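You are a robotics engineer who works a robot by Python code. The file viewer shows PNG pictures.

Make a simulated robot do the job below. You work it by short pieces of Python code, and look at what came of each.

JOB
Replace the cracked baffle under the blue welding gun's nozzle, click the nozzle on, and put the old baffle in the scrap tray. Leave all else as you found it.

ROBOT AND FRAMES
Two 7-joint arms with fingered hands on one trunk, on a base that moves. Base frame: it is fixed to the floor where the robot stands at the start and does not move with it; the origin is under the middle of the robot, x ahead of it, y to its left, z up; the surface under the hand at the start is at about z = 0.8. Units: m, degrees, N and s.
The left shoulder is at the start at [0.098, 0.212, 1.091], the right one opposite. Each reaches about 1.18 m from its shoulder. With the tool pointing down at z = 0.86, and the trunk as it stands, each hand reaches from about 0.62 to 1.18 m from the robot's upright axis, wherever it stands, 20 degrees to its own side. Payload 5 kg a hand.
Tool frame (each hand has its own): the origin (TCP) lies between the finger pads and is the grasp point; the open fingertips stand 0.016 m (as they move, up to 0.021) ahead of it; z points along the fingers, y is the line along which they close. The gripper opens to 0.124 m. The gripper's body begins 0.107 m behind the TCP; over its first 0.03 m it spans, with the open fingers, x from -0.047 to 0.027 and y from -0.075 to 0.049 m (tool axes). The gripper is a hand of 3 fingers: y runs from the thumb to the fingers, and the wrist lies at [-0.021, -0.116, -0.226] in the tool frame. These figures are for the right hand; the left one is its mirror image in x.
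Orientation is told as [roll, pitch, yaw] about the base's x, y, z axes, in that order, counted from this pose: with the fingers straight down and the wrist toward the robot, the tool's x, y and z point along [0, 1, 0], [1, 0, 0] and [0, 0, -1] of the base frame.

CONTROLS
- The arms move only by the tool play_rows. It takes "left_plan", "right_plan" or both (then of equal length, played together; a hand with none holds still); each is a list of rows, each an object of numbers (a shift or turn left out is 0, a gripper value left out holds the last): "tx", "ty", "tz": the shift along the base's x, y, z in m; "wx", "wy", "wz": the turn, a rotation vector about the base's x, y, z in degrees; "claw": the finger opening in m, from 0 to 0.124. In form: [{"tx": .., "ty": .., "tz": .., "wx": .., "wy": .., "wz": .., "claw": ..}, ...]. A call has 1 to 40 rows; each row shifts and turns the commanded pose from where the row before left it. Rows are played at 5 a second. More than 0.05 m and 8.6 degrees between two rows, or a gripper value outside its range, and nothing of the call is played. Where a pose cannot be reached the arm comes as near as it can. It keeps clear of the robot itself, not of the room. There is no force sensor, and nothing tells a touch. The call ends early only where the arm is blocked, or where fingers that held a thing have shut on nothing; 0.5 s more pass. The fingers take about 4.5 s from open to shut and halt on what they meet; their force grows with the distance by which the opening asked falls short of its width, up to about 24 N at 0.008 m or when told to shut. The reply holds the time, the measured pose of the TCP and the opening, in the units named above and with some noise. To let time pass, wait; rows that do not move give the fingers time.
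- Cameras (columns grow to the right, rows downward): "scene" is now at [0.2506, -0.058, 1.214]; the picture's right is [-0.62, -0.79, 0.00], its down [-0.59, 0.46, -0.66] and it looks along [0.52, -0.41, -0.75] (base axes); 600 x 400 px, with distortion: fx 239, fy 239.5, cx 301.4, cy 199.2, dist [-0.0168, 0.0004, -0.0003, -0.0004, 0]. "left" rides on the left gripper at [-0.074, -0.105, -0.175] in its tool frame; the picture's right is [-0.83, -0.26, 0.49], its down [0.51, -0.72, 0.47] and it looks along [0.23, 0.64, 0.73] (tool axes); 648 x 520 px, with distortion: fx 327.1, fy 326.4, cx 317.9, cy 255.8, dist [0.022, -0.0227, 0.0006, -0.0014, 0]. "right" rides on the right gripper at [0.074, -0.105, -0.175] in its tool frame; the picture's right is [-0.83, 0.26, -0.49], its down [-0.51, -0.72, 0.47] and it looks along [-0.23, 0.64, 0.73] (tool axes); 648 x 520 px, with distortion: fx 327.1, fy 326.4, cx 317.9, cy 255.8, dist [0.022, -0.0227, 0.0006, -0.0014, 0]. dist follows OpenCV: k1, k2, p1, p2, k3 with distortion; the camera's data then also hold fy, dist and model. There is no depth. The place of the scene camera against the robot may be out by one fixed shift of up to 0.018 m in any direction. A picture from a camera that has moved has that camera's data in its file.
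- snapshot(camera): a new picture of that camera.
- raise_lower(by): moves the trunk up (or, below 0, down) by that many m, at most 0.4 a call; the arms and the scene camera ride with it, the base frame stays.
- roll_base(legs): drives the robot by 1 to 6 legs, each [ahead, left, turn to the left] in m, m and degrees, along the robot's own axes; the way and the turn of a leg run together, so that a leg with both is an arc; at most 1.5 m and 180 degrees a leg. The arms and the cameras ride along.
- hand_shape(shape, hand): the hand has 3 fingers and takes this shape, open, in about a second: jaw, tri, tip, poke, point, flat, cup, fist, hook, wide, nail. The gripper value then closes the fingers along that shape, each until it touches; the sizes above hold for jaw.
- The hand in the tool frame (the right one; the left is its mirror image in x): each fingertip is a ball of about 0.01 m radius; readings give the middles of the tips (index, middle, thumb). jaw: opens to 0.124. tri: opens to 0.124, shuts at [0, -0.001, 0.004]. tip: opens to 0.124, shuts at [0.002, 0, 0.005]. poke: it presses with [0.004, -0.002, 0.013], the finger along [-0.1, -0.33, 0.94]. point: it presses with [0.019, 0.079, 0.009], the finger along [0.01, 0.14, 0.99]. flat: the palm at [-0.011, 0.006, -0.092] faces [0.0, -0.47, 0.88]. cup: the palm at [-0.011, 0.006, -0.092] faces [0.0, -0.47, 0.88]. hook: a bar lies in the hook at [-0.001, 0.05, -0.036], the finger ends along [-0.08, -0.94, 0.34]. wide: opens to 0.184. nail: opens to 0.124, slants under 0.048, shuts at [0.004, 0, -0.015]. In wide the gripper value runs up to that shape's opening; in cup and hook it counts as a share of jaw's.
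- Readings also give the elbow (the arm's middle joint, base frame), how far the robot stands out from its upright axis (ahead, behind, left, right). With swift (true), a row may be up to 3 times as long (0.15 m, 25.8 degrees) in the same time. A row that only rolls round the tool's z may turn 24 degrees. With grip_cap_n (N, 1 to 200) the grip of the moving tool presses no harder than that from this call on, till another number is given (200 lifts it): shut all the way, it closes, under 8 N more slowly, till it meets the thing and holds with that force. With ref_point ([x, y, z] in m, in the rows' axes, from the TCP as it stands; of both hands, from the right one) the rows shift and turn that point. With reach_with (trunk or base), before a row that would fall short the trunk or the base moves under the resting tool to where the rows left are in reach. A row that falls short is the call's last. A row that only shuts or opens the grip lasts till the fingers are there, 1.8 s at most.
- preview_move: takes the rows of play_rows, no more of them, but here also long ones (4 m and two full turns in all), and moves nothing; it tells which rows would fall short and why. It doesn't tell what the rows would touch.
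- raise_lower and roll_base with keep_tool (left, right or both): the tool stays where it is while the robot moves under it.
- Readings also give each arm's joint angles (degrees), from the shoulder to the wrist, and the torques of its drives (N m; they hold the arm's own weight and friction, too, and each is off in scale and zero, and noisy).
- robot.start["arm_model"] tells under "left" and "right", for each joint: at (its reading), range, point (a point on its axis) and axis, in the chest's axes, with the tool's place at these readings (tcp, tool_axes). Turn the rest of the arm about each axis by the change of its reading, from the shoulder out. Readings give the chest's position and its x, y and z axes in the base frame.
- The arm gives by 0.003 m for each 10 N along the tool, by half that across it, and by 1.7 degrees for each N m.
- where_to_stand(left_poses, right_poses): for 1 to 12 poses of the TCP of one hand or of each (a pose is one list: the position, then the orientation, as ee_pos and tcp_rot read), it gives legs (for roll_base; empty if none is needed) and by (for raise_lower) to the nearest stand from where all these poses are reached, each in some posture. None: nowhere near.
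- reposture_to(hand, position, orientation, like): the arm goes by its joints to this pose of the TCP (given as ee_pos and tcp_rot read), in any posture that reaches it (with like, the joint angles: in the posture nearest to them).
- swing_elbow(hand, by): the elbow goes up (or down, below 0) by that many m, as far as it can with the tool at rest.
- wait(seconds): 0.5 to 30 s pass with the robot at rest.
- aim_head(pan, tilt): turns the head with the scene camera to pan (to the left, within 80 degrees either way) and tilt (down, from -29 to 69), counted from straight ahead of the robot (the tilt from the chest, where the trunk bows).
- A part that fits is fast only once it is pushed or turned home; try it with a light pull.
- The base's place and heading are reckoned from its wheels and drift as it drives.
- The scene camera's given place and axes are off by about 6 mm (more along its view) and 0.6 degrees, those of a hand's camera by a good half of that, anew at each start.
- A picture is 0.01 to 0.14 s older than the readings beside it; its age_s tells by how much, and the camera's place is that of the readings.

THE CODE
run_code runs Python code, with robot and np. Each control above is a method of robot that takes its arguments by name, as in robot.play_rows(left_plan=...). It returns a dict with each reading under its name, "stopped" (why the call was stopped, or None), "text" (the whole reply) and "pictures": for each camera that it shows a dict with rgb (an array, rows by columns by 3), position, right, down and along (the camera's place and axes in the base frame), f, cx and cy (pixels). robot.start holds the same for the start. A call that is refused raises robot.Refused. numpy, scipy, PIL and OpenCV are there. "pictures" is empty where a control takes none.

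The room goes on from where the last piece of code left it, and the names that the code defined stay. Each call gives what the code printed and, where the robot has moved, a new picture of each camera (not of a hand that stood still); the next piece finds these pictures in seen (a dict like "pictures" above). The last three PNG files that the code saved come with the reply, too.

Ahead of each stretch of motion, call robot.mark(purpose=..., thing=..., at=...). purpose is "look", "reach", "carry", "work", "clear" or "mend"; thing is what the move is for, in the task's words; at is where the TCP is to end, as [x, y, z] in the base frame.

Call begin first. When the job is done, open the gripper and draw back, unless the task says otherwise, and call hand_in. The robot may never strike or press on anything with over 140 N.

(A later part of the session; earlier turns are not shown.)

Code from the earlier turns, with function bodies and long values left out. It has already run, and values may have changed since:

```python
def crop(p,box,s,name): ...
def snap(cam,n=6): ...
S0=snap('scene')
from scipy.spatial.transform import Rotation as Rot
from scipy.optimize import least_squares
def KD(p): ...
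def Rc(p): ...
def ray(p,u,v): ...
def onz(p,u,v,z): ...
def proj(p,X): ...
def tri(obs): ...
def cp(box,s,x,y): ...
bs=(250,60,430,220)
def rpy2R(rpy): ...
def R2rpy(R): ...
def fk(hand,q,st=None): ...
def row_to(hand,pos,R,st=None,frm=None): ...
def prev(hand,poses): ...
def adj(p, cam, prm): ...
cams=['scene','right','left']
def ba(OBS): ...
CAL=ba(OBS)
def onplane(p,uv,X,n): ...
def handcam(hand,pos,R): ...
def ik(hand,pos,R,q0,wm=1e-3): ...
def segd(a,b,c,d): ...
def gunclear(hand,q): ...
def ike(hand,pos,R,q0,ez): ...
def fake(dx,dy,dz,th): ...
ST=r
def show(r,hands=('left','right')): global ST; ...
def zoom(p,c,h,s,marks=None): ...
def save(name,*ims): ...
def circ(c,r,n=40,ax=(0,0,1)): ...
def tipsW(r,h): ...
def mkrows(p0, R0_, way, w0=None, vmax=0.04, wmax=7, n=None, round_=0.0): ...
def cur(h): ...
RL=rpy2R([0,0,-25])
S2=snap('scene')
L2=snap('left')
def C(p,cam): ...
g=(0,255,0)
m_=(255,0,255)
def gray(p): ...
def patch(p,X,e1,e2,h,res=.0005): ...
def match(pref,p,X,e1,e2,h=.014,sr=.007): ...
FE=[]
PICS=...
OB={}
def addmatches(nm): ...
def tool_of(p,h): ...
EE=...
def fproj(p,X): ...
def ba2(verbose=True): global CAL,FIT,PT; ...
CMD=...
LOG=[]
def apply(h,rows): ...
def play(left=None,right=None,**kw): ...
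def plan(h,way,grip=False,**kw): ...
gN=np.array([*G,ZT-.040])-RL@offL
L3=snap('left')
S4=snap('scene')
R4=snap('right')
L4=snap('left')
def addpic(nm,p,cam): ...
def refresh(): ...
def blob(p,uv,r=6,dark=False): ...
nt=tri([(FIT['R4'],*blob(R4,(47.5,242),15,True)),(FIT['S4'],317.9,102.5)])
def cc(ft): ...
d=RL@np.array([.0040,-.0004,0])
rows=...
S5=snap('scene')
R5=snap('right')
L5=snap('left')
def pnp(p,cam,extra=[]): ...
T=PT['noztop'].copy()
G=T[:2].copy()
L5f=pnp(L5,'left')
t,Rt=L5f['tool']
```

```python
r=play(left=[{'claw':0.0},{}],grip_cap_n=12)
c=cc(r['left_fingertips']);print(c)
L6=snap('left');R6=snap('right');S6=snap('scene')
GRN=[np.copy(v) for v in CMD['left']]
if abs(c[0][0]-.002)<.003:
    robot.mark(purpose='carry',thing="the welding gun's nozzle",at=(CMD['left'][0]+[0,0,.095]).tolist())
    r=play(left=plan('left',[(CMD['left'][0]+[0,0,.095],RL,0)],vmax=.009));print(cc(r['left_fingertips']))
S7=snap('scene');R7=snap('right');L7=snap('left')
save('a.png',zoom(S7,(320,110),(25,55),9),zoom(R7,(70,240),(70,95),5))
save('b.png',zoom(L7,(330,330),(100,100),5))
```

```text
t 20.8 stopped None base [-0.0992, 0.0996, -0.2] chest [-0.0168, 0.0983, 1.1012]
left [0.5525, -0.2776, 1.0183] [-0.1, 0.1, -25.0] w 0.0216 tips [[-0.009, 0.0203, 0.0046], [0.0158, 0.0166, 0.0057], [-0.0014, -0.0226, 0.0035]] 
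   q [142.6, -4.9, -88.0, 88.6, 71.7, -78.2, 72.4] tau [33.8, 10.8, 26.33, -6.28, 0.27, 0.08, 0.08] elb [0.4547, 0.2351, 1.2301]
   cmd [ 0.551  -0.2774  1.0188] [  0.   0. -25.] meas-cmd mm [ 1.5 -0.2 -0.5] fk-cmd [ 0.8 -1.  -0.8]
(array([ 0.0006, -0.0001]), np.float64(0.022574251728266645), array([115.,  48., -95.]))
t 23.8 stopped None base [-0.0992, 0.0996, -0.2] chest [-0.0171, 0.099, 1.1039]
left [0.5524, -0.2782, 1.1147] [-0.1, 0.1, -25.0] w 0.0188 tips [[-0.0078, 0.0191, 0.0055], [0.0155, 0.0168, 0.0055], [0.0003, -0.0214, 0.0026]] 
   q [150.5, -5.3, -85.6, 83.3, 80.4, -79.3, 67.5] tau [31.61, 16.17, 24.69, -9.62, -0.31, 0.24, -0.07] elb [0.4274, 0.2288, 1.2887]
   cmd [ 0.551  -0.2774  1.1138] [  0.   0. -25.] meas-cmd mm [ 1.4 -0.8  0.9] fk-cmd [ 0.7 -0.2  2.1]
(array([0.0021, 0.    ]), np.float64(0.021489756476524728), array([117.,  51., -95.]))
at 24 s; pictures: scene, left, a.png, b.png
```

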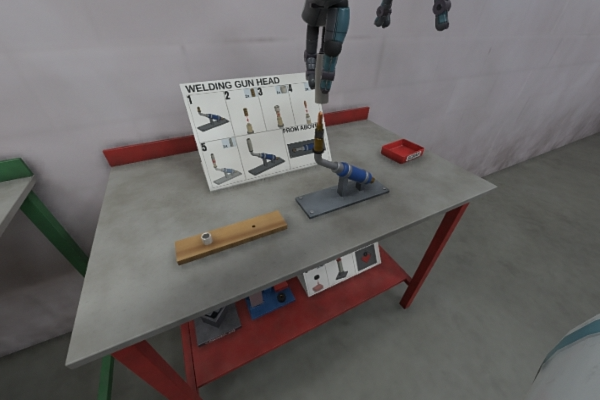

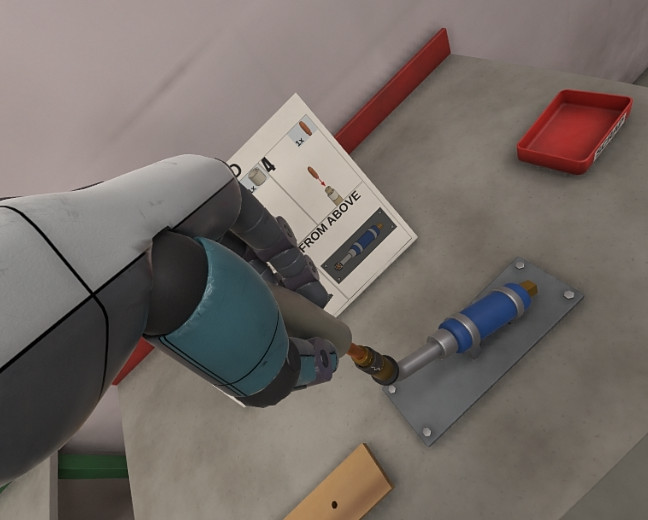

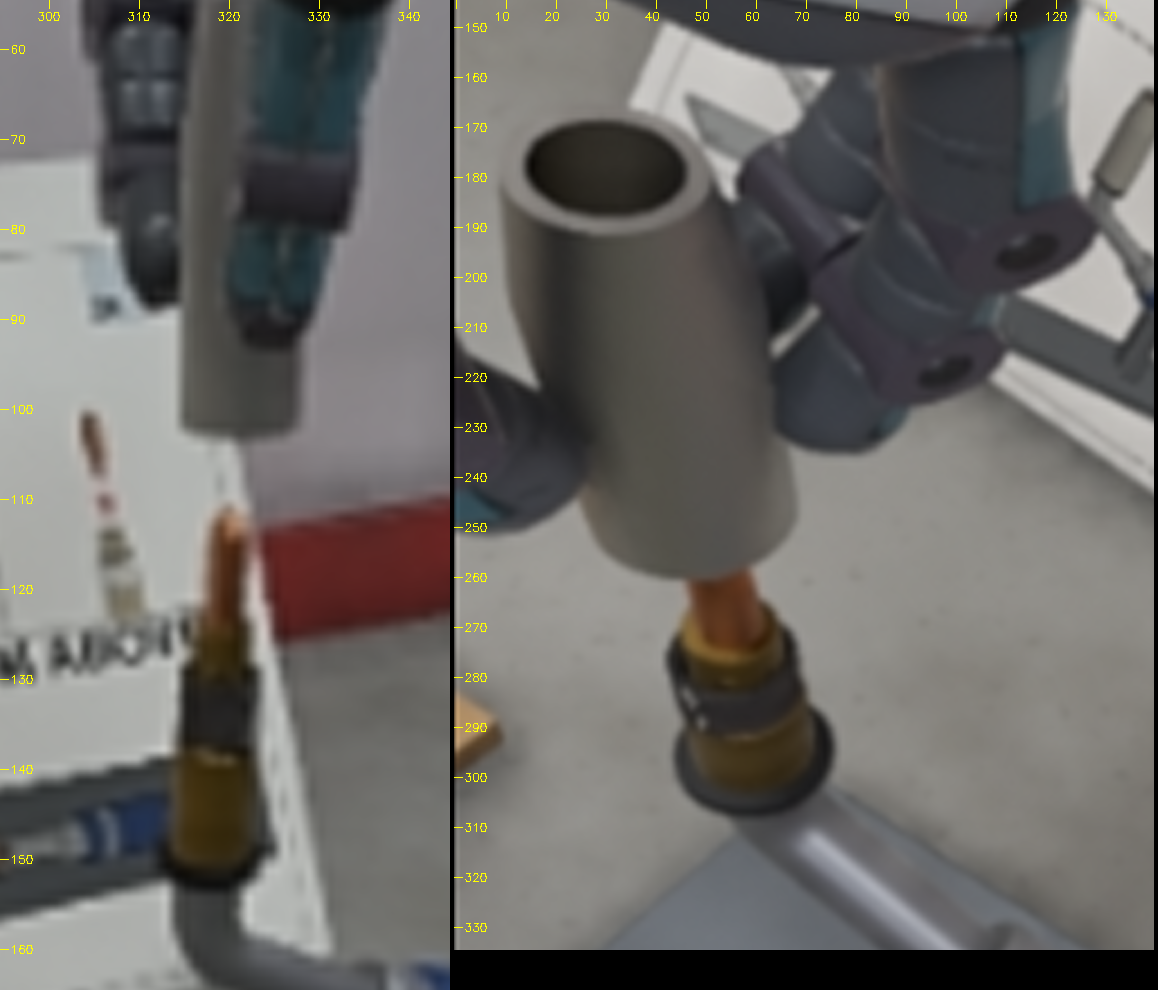

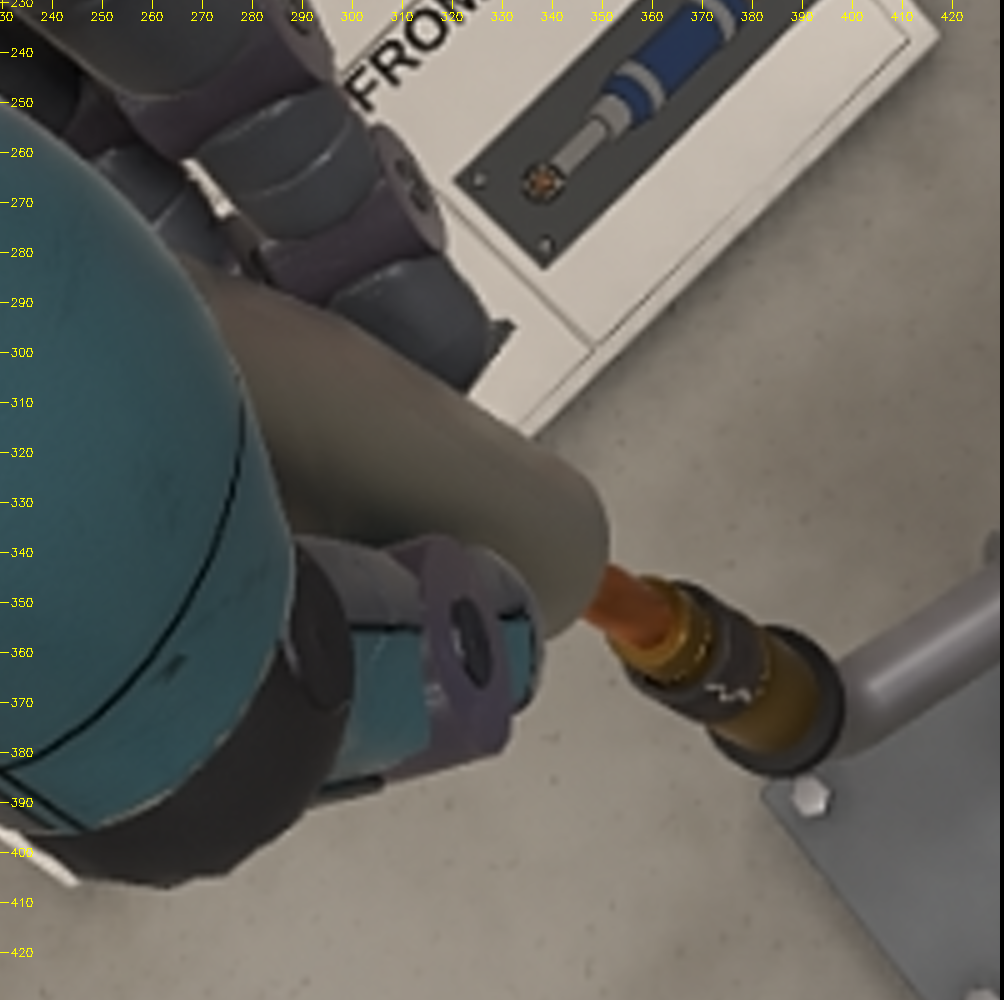

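```python
TOPN=[np.copy(v) for v in CMD['left']]
S7f,R7f,L7f=pnp(S7,'scene'),pnp(R7,'right'),pnp(L7,'left');print(L7f['tool'][0],R2rpy(L7f['tool'][1]))
prof=[(.969,.0135),(.972,.0135),(.972,.0105),(1.0,.0105),(1.019,.0095),(1.029,.007),(1.029,.0045),(1.056,.003)]
mod=np.vstack([circ([*G,z],r_,36) for z,r_ in prof])
def bright(p,gm=.65):
    q=dict(p);q['fl']=255*(np.clip(p['fl'],0,255)/255)**gm;return q
save('a.png',zoom(bright(S7f),(319,132),(14,26),18),zoom(bright(S7f),(319,132),(14,26),18,[(proj(S7f,mod),g)]))
save('b.png',zoom(bright(R7f),(58,282),(22,30),15),zoom(bright(R7f),(58,282),(22,30),15,[(proj(R7f,mod),g)]))
save('c.png',zoom(bright(L7f),(372,363),(30,28),12),zoom(bright(L7f),(372,363),(30,28),12,[(proj(L7f,mod),g)]))
```

```text
[ 0.5518 -0.2785  1.115 ] [ -0.0394   0.1167 -25.0285]
at 24 s; pictures: a.png, b.png, c.png
```

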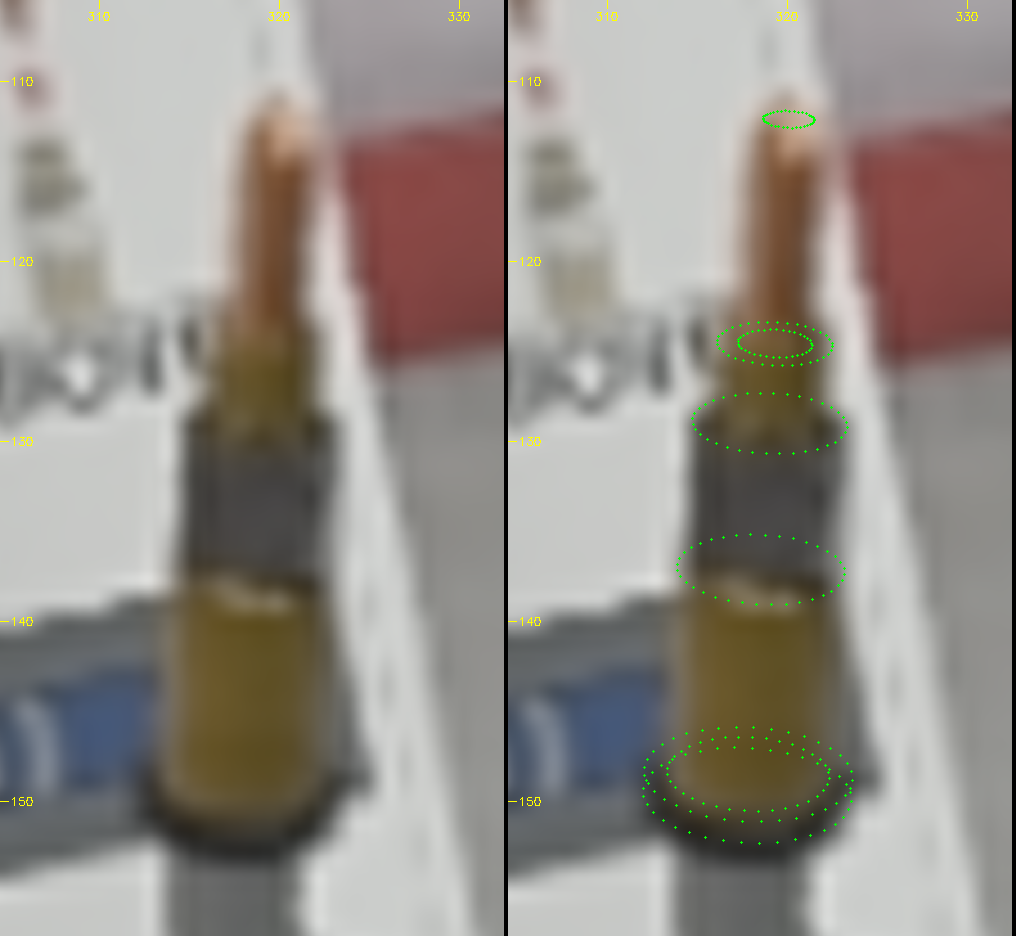

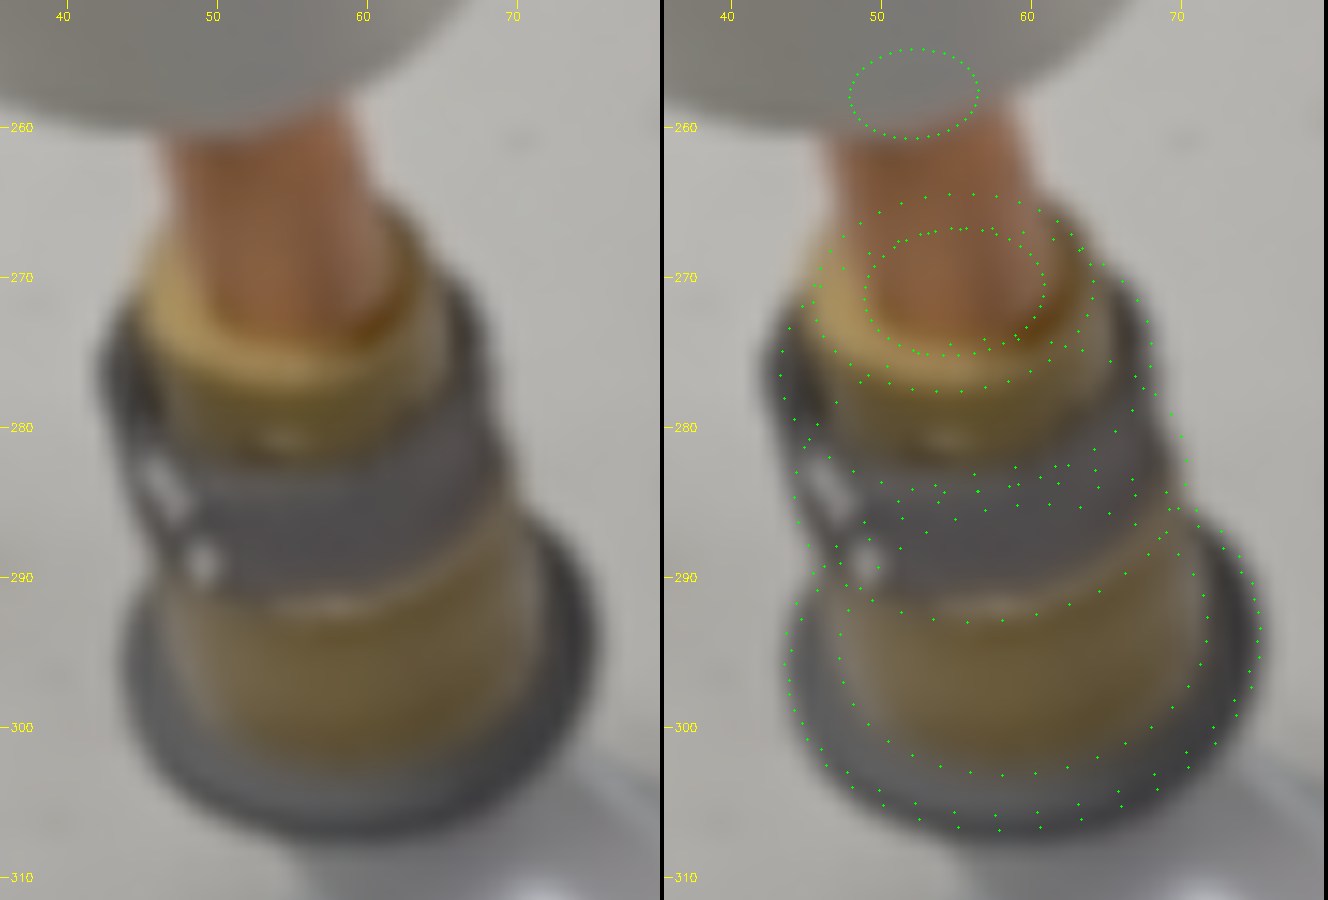

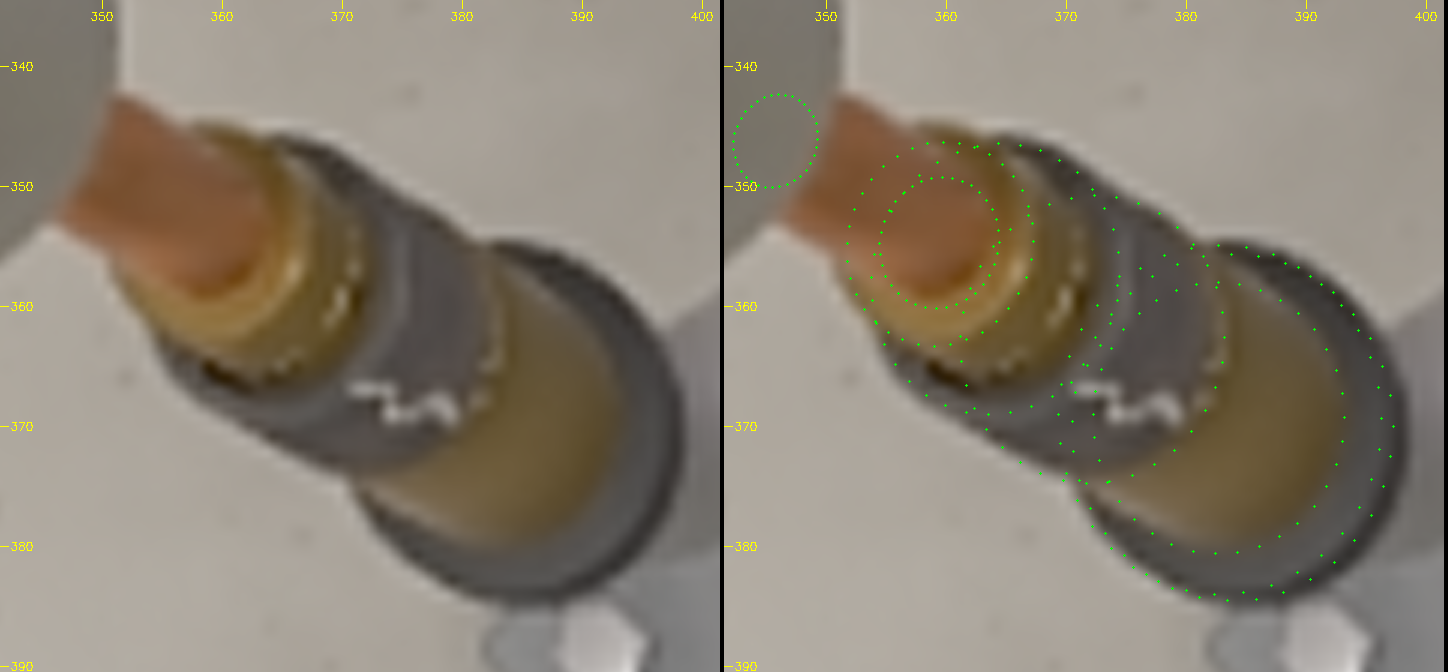

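```python
RR=rpy2R([0,0,55]);offR=np.array([-.0025,.001,0])
RLp=rpy2R([0,0,-65]);pk=np.array([.66,.20,1.08])
c=handcam('left',pk,RLp);print(c['position'],proj(c,[[*G,1.01],[*G,1.07],[.566,.01,.83]]))
aR=np.array([*G,1.09])-RR@offR
rl=plan('left',[(CMD['left'][0]+[.01,.05,.006],RL,0),(pk,RLp,0)],n=18,round_=.8)
rr=plan('right',[(aR+[-.003,-.025,.025],RR,.055),(aR,RR,.05)],grip=True,n=18,round_=.8)
print(robot.preview_move(left_plan=rl,right_plan=rr)['text'])
robot.mark(purpose='reach',thing="the cracked baffle",at=(np.array([*G,1.014])-RR@offR).tolist())
r=play(left=rl,right=rr);print(cc(r['left_fingertips']))
S8,R8,L8=[pnp(snap(c),c) for c in cams]
t,Rt=R8['tool'];print(R8['n'],t,R2rpy(Rt),Rt.T@(T-t))
prof=[(.9715,.0137),(1.001,.0103),(1.018,.0098),(1.030,.0073),(1.057,.003)]
mod=np.vstack([circ([*G,z],r_,30) for z,r_ in prof]);tw=tipsW(r,'right')
save('a.png',zoom(S8,(320,110),(30,50),9,[(proj(S8,tw),m_)]))
save('b.png',zoom(R8,(300,340),(80,80),6,[(proj(R8,mod),g),(proj(R8,tw),m_)]))
```

```text
[0.5486 0.2639 1.255 ] [[448.9665  -5.6614]
 [438.5801 -55.8849]
 [482.3294 242.9401]]
every row is in reach
left fingertips at the last pose, as now bent (base frame): [[0.662, 0.179, 1.076], [0.682, 0.192, 1.076], [0.652, 0.219, 1.078]]
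right fingertips at the last pose, as now bent (base frame): [[0.584, -0.214, 1.087], [0.605, -0.228, 1.086], [0.509, -0.336, 1.089]]
t 27.8 stopped None base [-0.0993, 0.0996, -0.2] chest [-0.0171, 0.0991, 1.1038]
left [0.6591, 0.1997, 1.08] [-0.2, 0.0, -65.0] w 0.0187 tips [[-0.0078, 0.0191, 0.0055], [0.0155, 0.0168, 0.0055], [0.0003, -0.0214, 0.0026]] 
   q [133.5, 45.3, -74.5, 96.5, 105.4, -73.6, -11.0] tau [34.94, 3.1, 25.93, -2.62, 1.21, 0.72, 0.1] elb [0.3591, 0.6246, 1.1498]
right [0.5496, -0.2759, 1.0908] [-0.3, 0.1, 55.0] w 0.0481 tips [[0.0074, 0.0331, 0.005], [-0.0151, 0.0342, 0.0055], [-0.0002, -0.0328, 0.0026]] 
   q [14.7, 111.1, 34.7, 105.9, 130.4, -63.3, -31.5] tau [23.5, 32.01, 24.3, -7.24, 0.44, 0.56, 0.17] elb [0.0951, -0.5509, 1.2601]
   cmd [0.66 0.2  1.08] [  0.   0. -65.] meas-cmd mm [-0.9 -0.3  0. ] fk-cmd [0.4 0.8 0.6]
   cmd [ 0.5501 -0.2782  1.09  ] [ 0.  0. 55.] meas-cmd mm [-0.5  2.3  0.8] fk-cmd [-0.2  1.7  0.8]
(array([0.0021, 0.    ]), np.float64(0.021489756476524728), array([117.,  51., -95.]))
7 [ 0.5501 -0.2767  1.0907] [-0.2453  0.0967 55.0179] [-0.0032 -0.0002  0.0338]
at 28 s; pictures: scene, right, left, a.png, b.png
```

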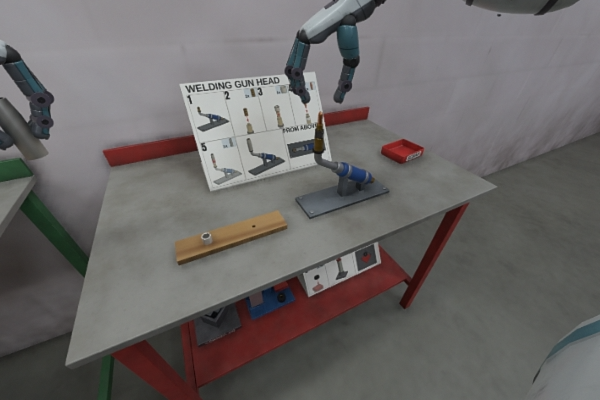

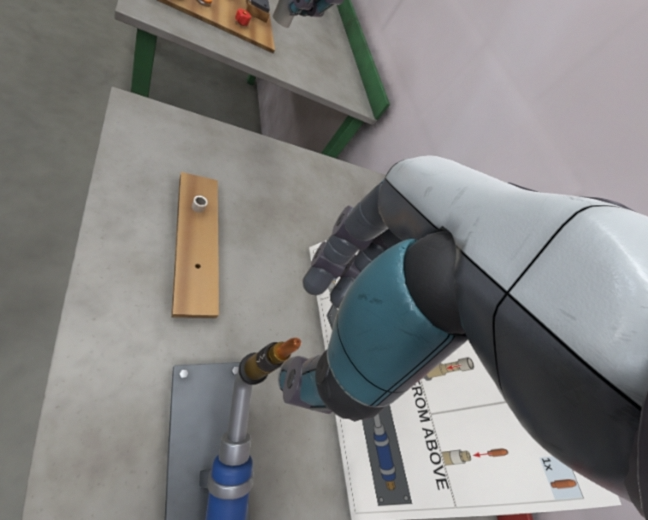

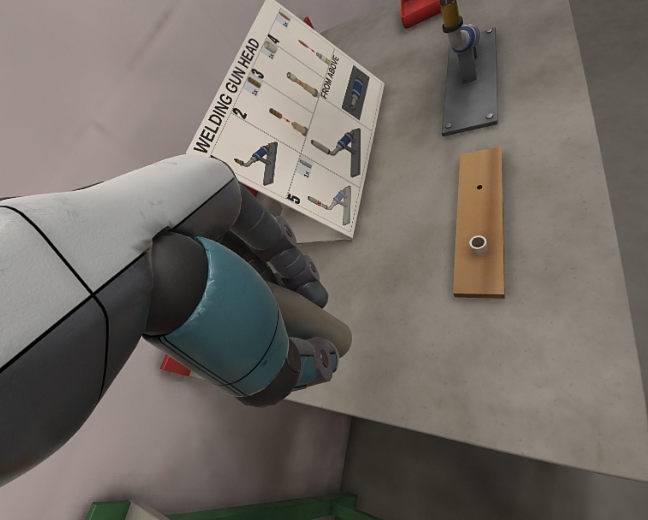

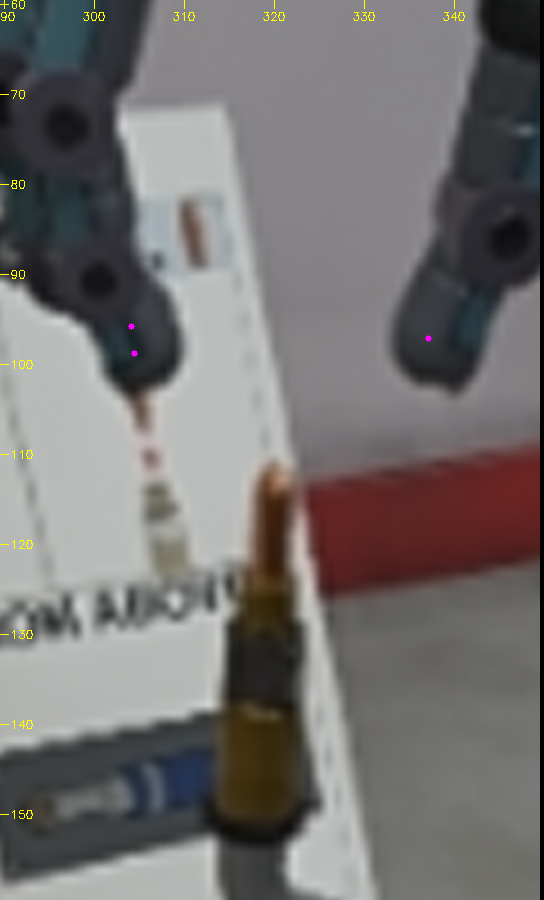

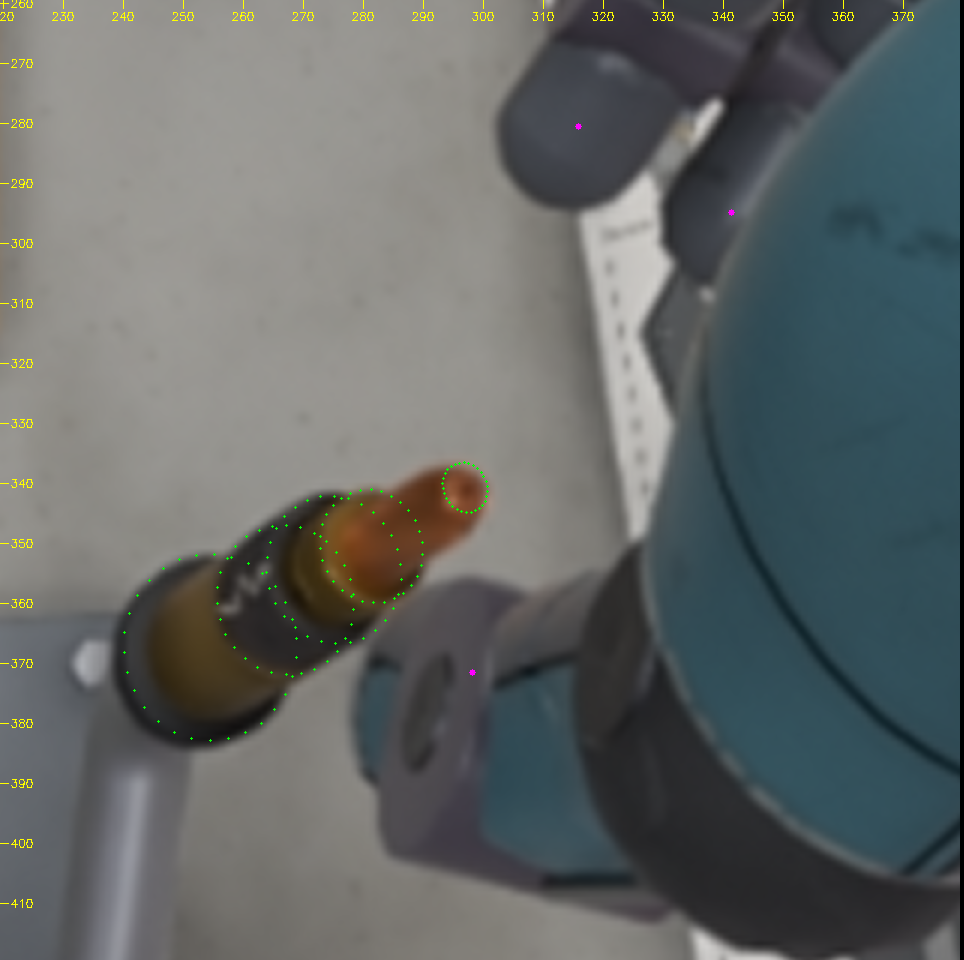

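```python
def unadj(q,cam):
    Rm=Rot.from_rotvec(CAL[cam][3:]).as_matrix();Rn=Rc(q)@Rm.T;p=dict(q);p['position']=q['position']-Rn@CAL[cam][:3];p['right'],p['down'],p['along']=Rn.T;return p
for nm,p,cam in(('L7',L7,'left'),('R8',snap('right'),'right'),('L8',snap('left'),'left')): print(nm,addpic(nm,p,cam))
EE['R8']=np.array(ST['right_ee_pos']);EE['L8']=np.array(ST['left_ee_pos'])
OB['hole'].update(R8=blob(R8,(198,266),5,True),L8=blob(L8,(479,187),6,True),L7=blob(L7,(334,505),7,True))
OB['newtop']={'R8':blob(R8,(200,201),6,True),'L8':blob(L8,(478,242.5),7,True),'S0':blob(S0,(156,244.5),5,True)}
OB['noztop']['R8']=(297.1,340.7)
ba2();refresh()
T=PT['noztop'].copy();G=T[:2].copy();ZT=T[2]
t,Rt=FIT['R8']['tool'];print(t,R2rpy(Rt),Rt.T@(T-t))
CMD['right'][0]=t.copy()
offR=np.array([-.002,.001,0])
gB=np.array([*G,1.0148])-RR@offR
robot.mark(purpose='reach',thing="the cracked baffle",at=gB.tolist())
rows=plan('right',[(gB+[0,0,.05],RR,.046),(gB,RR,.032)],grip=True,vmax=.013)
r=play(right=rows)
S9,R9=[pnp(snap(c),c) for c in cams[:2]]
t,Rt=R9['tool'];print(R9['n'],t,R2rpy(Rt),Rt.T@(np.array([*G,1.0095])-t))
tw=tipsW(r,'right');mod=np.vstack([circ([*G,z],r_,30) for z,r_ in prof])
save('a.png',zoom(bright(S9),(320,125),(25,35),12,[(proj(S9,tw),m_)]),zoom(bright(R9),(310,330),(60,60),7,[(proj(R9,mod),g),(proj(R9,tw),m_)]))
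```

```text
L7 10
R8 7
L8 42
scene [ 0.0066  0.0125 -0.0024] [-0.2319  0.3183 -0.7259]
right [0.0039 0.0016 0.0011] [ 0.3147 -0.0908 -0.2453]
left [0.0024 0.     0.0019] [-0.147   0.3435  0.118 ]
drift [ 0.0012 -0.0015 -0.0014] rms px 0.053835676325228614 prior rms 0.6808679486332586
tips/ee [-0.3 -0.1  1.4 -0.9  0.6 -0.3 -0.5  1.7 -1.2  0.4  2.2  0.3 -0.  -0.   0.2  1.8  0.3  0.  -1.3 -1.8  0.4  0.6 -0.7 -0.2 -1.  -0.2 -0.6 -0.8 -0.8  1.5 -0.8
  0.2  1.7 -0.5 -0.4 -0.7  0.4 -1.   0.7 -1.4  0.8  0.2 -0.4  0.1]
noztop [ 0.5531 -0.2788  1.0569] {'S0': [-0.1, 0.1], 'S1': [0.1, 0.1], 'R1': [-0.0, 0.0], 'S2': [0.1, -0.0], 'R2': [-0.1, -0.2], 'L2': [0.0, -0.3], 'R8': [-0.1, 0.0]}
hole [ 0.5561 -0.0977  0.8154] {'L2': [-0.1, 0.3], 'S0': [0.2, -0.1], 'S2': [0.1, 0.0], 'L4': [0.0, 0.1], 'R8': [0.0, 0.2], 'L8': [-0.1, 0.0], 'L7': [-0.1, -0.1]}
newtop [0.5679 0.0094 0.8329] {'R8': [0.0, 0.0], 'L8': [0.0, -0.0], 'S0': [-0.0, -0.0]}
[ 0.5502 -0.277   1.0914] [-0.2987  0.0995 54.9996] [-0.0032  0.0003  0.0346]
t 29.9 stopped None base [-0.0992, 0.0996, -0.2] chest [-0.0171, 0.0991, 1.1038]
right [0.5515, -0.2781, 1.0139] [-0.3, 0.0, 55.0] w 0.0317 tips [[0.0081, 0.0239, 0.0048], [-0.0151, 0.0256, 0.0057], [0.0001, -0.0244, 0.0031]] 
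   q [11.1, 108.1, 31.8, 109.5, 125.9, -57.4, -32.4] tau [24.04, 31.59, 24.76, -5.84, 0.37, 0.5, 0.19] elb [0.0976, -0.5631, 1.2296]
   cmd [ 0.5509 -0.2785  1.0148] [ 0.  0. 55.] meas-cmd mm [ 0.6  0.4 -0.9] fk-cmd [ 0.7  0.6 -0.1]
8 [ 0.5523 -0.2784  1.0146] [-0.2401  0.1805 54.9627] [-0.0008  0.0001  0.0051]
at 30 s; pictures: scene, right, a.png
```

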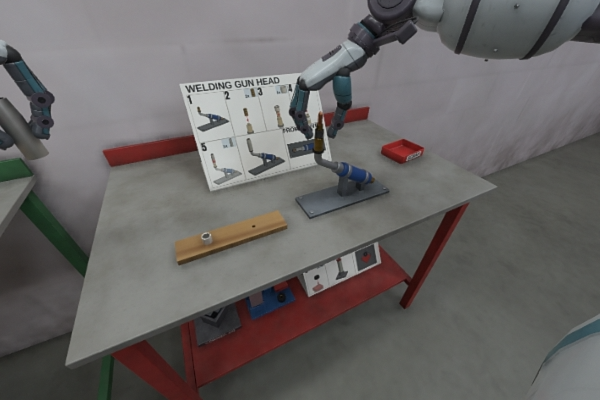

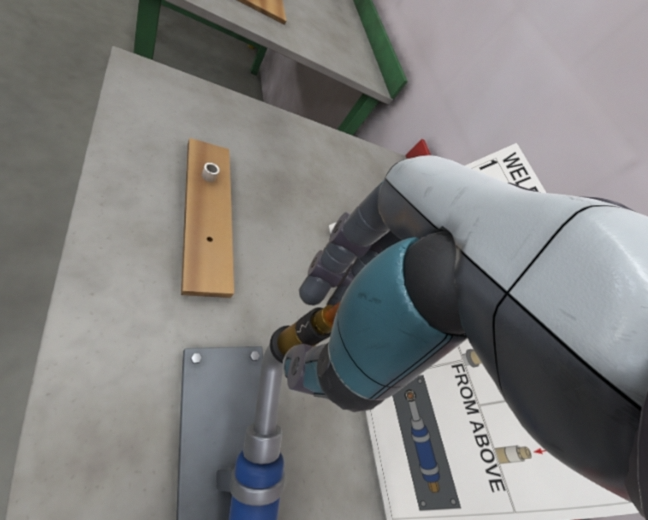

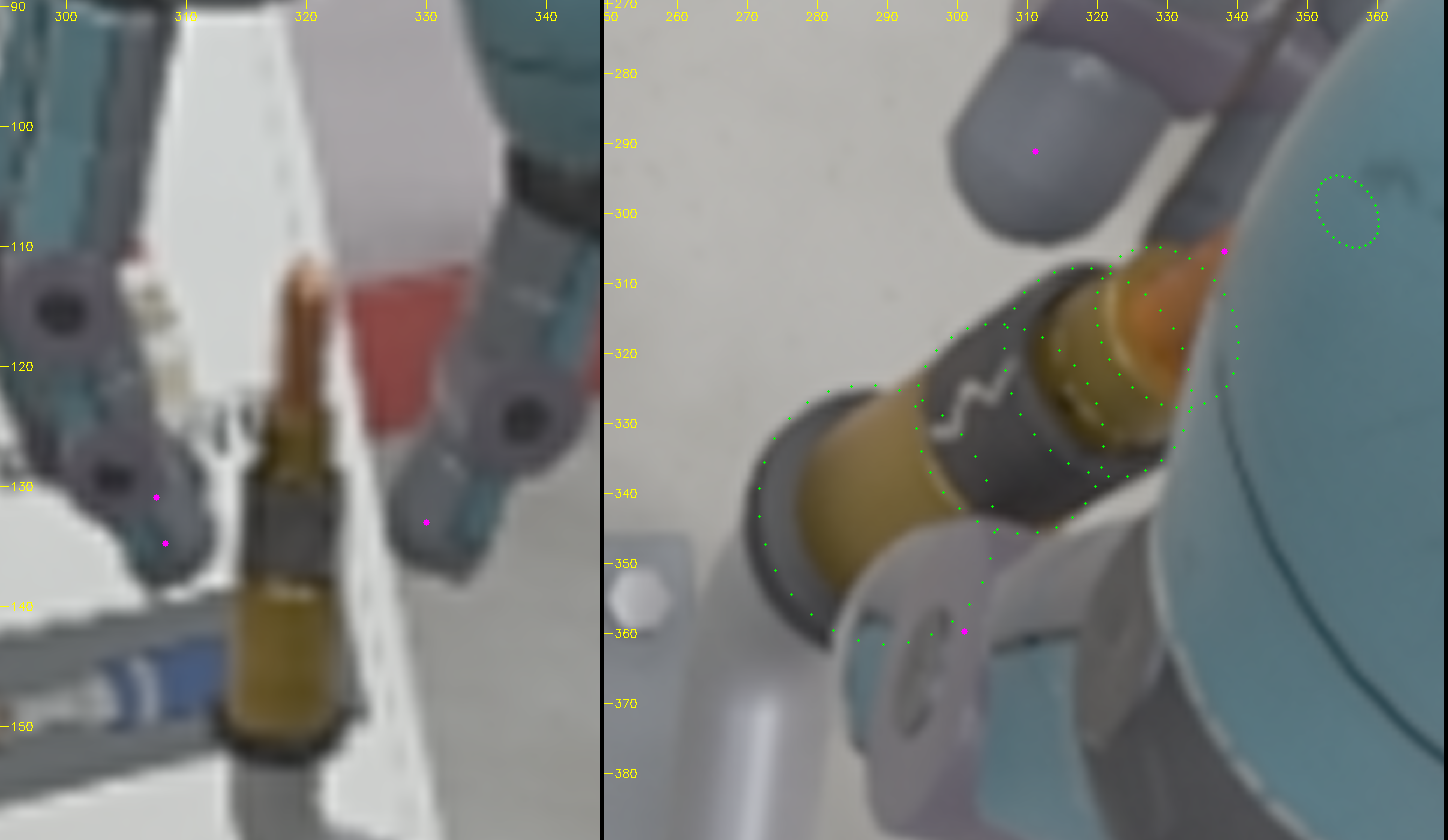

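```python
d=RR@np.array([.001,-.0008,0])
r=play(right=[{'tx':d[0],'ty':d[1],'claw':.027},{'claw':0.0},{}],grip_cap_n=8)
c=cc(r['right_fingertips']);print(c, r['left_fingertips'])
GRB=[np.copy(v) for v in CMD['right']]
S10,R10=[pnp(snap(c_),c_) for c_ in cams[:2]]
t,Rt=R10['tool'];print(t,R2rpy(Rt),Rt.T@(np.array([*G,1.0095])-t))
if abs(c[0][0]+.002)<.003 and r['stopped'] is None:
    robot.mark(purpose='carry',thing="the cracked baffle",at=[.615,-.72,.83])
    r=play(right=[{'tz':z} for z in(.002,.003,.004,.004,.003)]);print(cc(r['right_fingertips']))
S11,R11=[pnp(snap(c_),c_) for c_ in cams[:2]]
save('a.png',zoom(bright(S10),(320,125),(25,35),12),zoom(bright(R10),(310,330),(60,60),7))
save('b.png',zoom(bright(S11),(320,125),(25,35),12),zoom(bright(R11),(310,330),(60,60),7))
```

```text
t 31.8 stopped None base [-0.0992, 0.0996, -0.2] chest [-0.0169, 0.0992, 1.1038]
right [0.5528, -0.2771, 1.0129] [-0.3, 0.0, 55.0] w 0.0121 tips [[0.0092, 0.0151, 0.0049], [-0.0156, 0.0154, 0.0051], [-0.0001, -0.0165, 0.0023]] 
   q [11.2, 107.9, 31.7, 109.7, 125.8, -57.5, -32.3] tau [23.55, 32.7, 24.44, -6.2, 0.37, 0.28, 0.17] elb [0.0918, -0.5621, 1.2282]
   cmd [ 0.5496 -0.2786  1.0148] [ 0.  0. 55.] meas-cmd mm [ 3.2  1.5 -1.9] fk-cmd [ 0.5  1.  -1.4]
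(array([-0.0034,  0.0016]), np.float64(0.01842096283659788), array([ 47., 132., -80.])) [[-0.0087, 0.0185, 0.0054], [0.0145, 0.0163, 0.0052], [0.0003, -0.0214, 0.0026]]
[ 0.5513 -0.2782  1.0143] [-0.2473  0.1385 54.9539] [-0.0018  0.0006  0.0048]
t 33.3 stopped None base [-0.0992, 0.0996, -0.1] chest [-0.0167, 0.0993, 1.1038]
right [0.5506, -0.2786, 1.0305] [-0.3, 0.0, 55.0] w 0.0126 tips [[0.0092, 0.0151, 0.0049], [-0.0169, 0.015, 0.0045], [0.0008, -0.0161, 0.0031]] 
   q [12.1, 108.3, 32.4, 109.0, 126.7, -58.9, -32.1] tau [23.71, 32.81, 24.91, -6.96, 0.28, 0.19, 0.15] elb [0.0957, -0.5621, 1.2341]
   cmd [ 0.5496 -0.2786  1.0308] [ 0.  0. 55.] meas-cmd mm [ 1.  -0.  -0.3] fk-cmd [ 0.4  0.5 -0.6]
(array([-0.0038,  0.0019]), np.float64(0.018548417388046343), array([ 46., 135., -76.]))
at 33 s; pictures: scene, right, a.png, b.png
```

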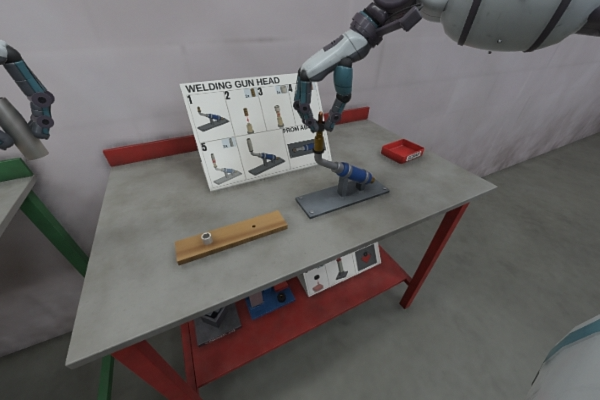

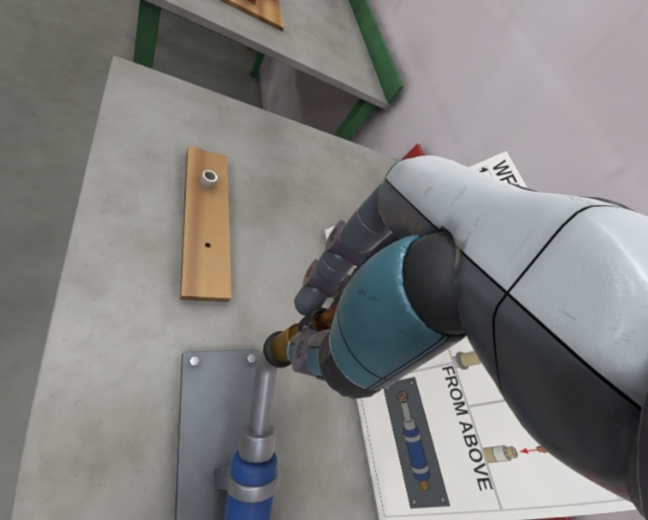

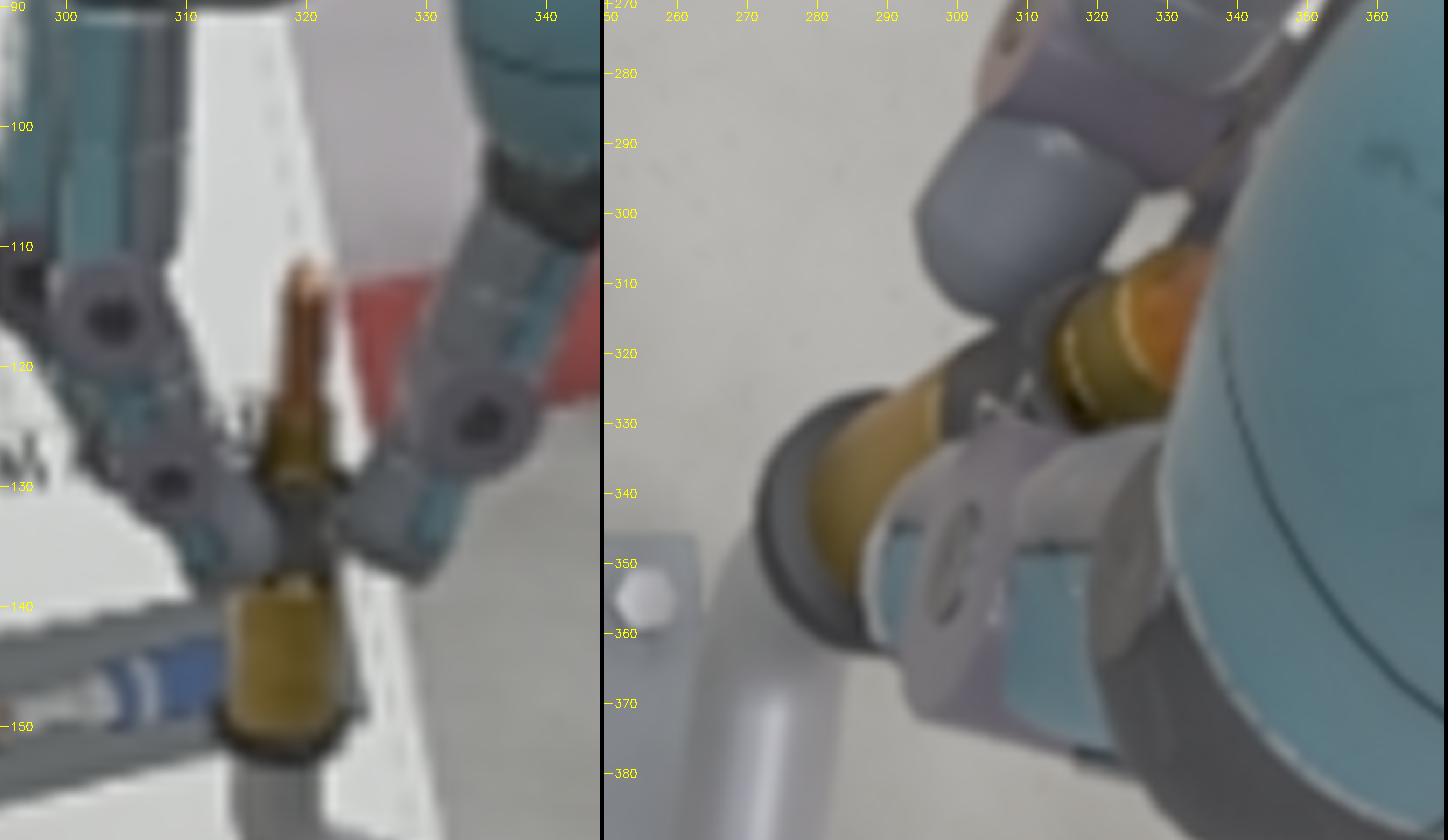

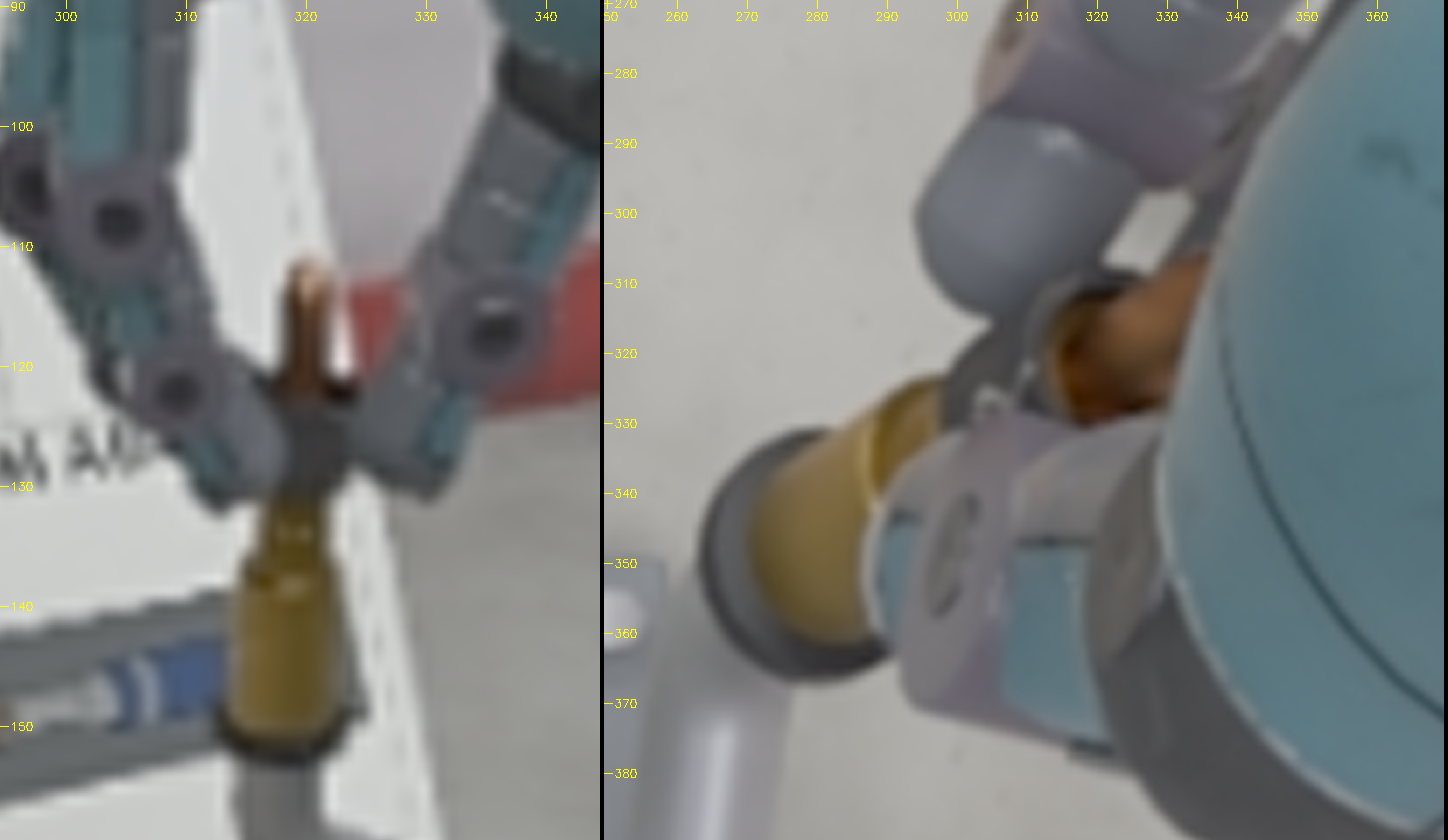

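```python
cs_=[]
for a,b in zip([(517.5,145),(562.5,90.5),(633,97),(585,160.5)],[(727,300),(872,234),(1016,300),(870,378)]):
    X=tri([(FIT['L7'],*a),(FIT['S0'],*cp(bs,6,*b))]);print(X);cs_.append(X[0])
TR=np.mean(cs_,0);print(TR)
print('table',tri([(FIT['L7'],451,54),(FIT['S0'],354.3,72.7)]), tri([(FIT['L0'],298.5,306.5),(FIT['S0'],40.5,149.5)]))
for yaw in(55,45,35):
    Rt=rpy2R([0,0,yaw]);print(yaw,prev('right',[([*CMD['right'][0][:2],1.09],RR),([*TR[:2],.88],Rt),([*TR[:2],.82],Rt)]))
    print(ik('right',np.array([*TR[:2],.82]),Rt,np.array(ST['right_joint angles'])))
```

```text
(array([ 0.6674, -0.6765,  0.8274]), [0.0003, 0.0003])
(array([ 0.6626, -0.7912,  0.833 ]), [0.0003, 0.0003])
(array([ 0.5699, -0.7938,  0.8331]), [0.0009, 0.0009])
(array([ 0.5713, -0.6738,  0.8287]), [0.0009, 0.0009])
[ 0.6178 -0.7338  0.8306]
table (array([ 0.9485, -0.897 ,  0.8043]), [0.0018, 0.0018]) (array([1.0973, 0.184 , 0.802 ]), [0.0006, 0.0006])
55 right hand would fall short: row 2, 3 (row 2: joint 5 at its end (1 is at the shoulder); short by 0.003 m and 0.0 degrees; the last pose is in reach with the trunk moved by -0.05 m; with reach_with the robot looks for a place from which the rows are in reach)
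right fingertips at the last pose, as now bent (base frame): [[0.618, -0.717, 0.815], [0.639, -0.731, 0.815], [0.607, -0.747, 0.817]]
(array([ -58.5187,  122.9388,   88.412 ,   10.8545,  131.0061,  -93.8123, -101.1708]), np.float64(0.0244867361082915))
45 every row is in reach
right fingertips at the last pose, as now bent (base frame): [[0.621, -0.717, 0.815], [0.639, -0.735, 0.815], [0.605, -0.745, 0.817]]
(array([-51.598 , 113.5863,  71.9302,  30.2965, 141.5181, -79.7031, -88.0139]), np.float64(0.0008160474638572994))
35 every row is in reach
right fingertips at the last pose, as now bent (base frame): [[0.624, -0.718, 0.815], [0.638, -0.739, 0.815], [0.603, -0.743, 0.817]]
(array([-45.5186, 108.632 ,  65.0344,  41.0263, 141.0016, -69.2589, -76.766 ]), np.float64(0.000504370621326279))
at 33 s; pictures: scene
```

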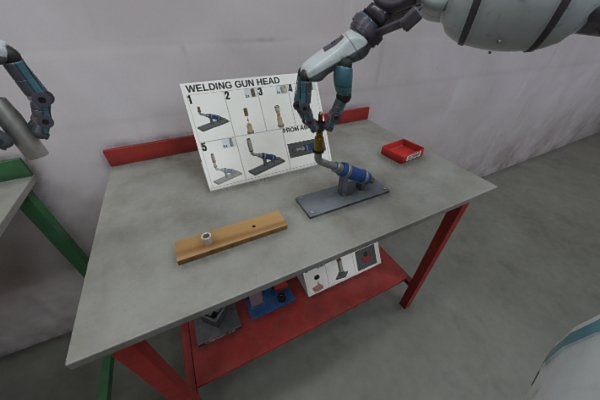

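```python
RT=rpy2R([0,0,40]);p0=CMD['right'][0].copy()
up=[{'tz':z} for z in(.004,.007,.009,.010,.011,.012)]
p1=p0+[0,0,.053]
aT=np.array([TR[0]-.002,TR[1],.865])
rest=mkrows(p1,CMD['right'][1],[(p1+[.003,-.06,.008],RR,0),(aT+[0,.01,.05],RT,0),(aT,RT,0)],round_=.8)
robot.mark(purpose='carry',thing="the cracked baffle",at=[*aT[:2].tolist(),.828])
r=play(right=up+rest);print(cc(r['right_fingertips']),r['left_fingertips'])
S12,R12=[pnp(snap(c_),c_) for c_ in cams[:2]]
save('a.png',zoom(bright(S12),(320,125),(25,35),10),zoom(bright(S12),(402,140),(35,35),10))
save('b.png',zoom(R12,(300,340),(140,140),3,[(proj(R12,np.array(cs_)),g)]))
```

```text
t 38.2 stopped None base [-0.0993, 0.0996, -0.2] chest [-0.0157, 0.0979, 1.103]
right [0.6165, -0.7332, 0.866] [0.0, -0.1, 40.2] w 0.0143 tips [[0.0088, 0.015, 0.0042], [-0.0152, 0.0137, 0.0059], [0.0013, -0.0169, 0.0027]] 
   q [-35.1, 112.0, 49.8, 37.2, 149.5, -75.0, -82.7] tau [30.51, 17.75, 15.56, -6.82, 0.78, -0.14, 0.24] elb [0.2003, -0.5439, 1.1337]
   cmd [ 0.6158 -0.7338  0.865 ] [ 0.  0. 40.] meas-cmd mm [0.7 0.6 1. ] fk-cmd [ 1.5 -0.2  0.2]
(array([-0.0025,  0.0008]), np.float64(0.018113348221858238), array([ 52., 135., -78.])) [[-0.0079, 0.0181, 0.0041], [0.0145, 0.0163, 0.0052], [-0.0006, -0.0213, 0.0027]]
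at 38 s; pictures: scene, right, a.png, b.png
```

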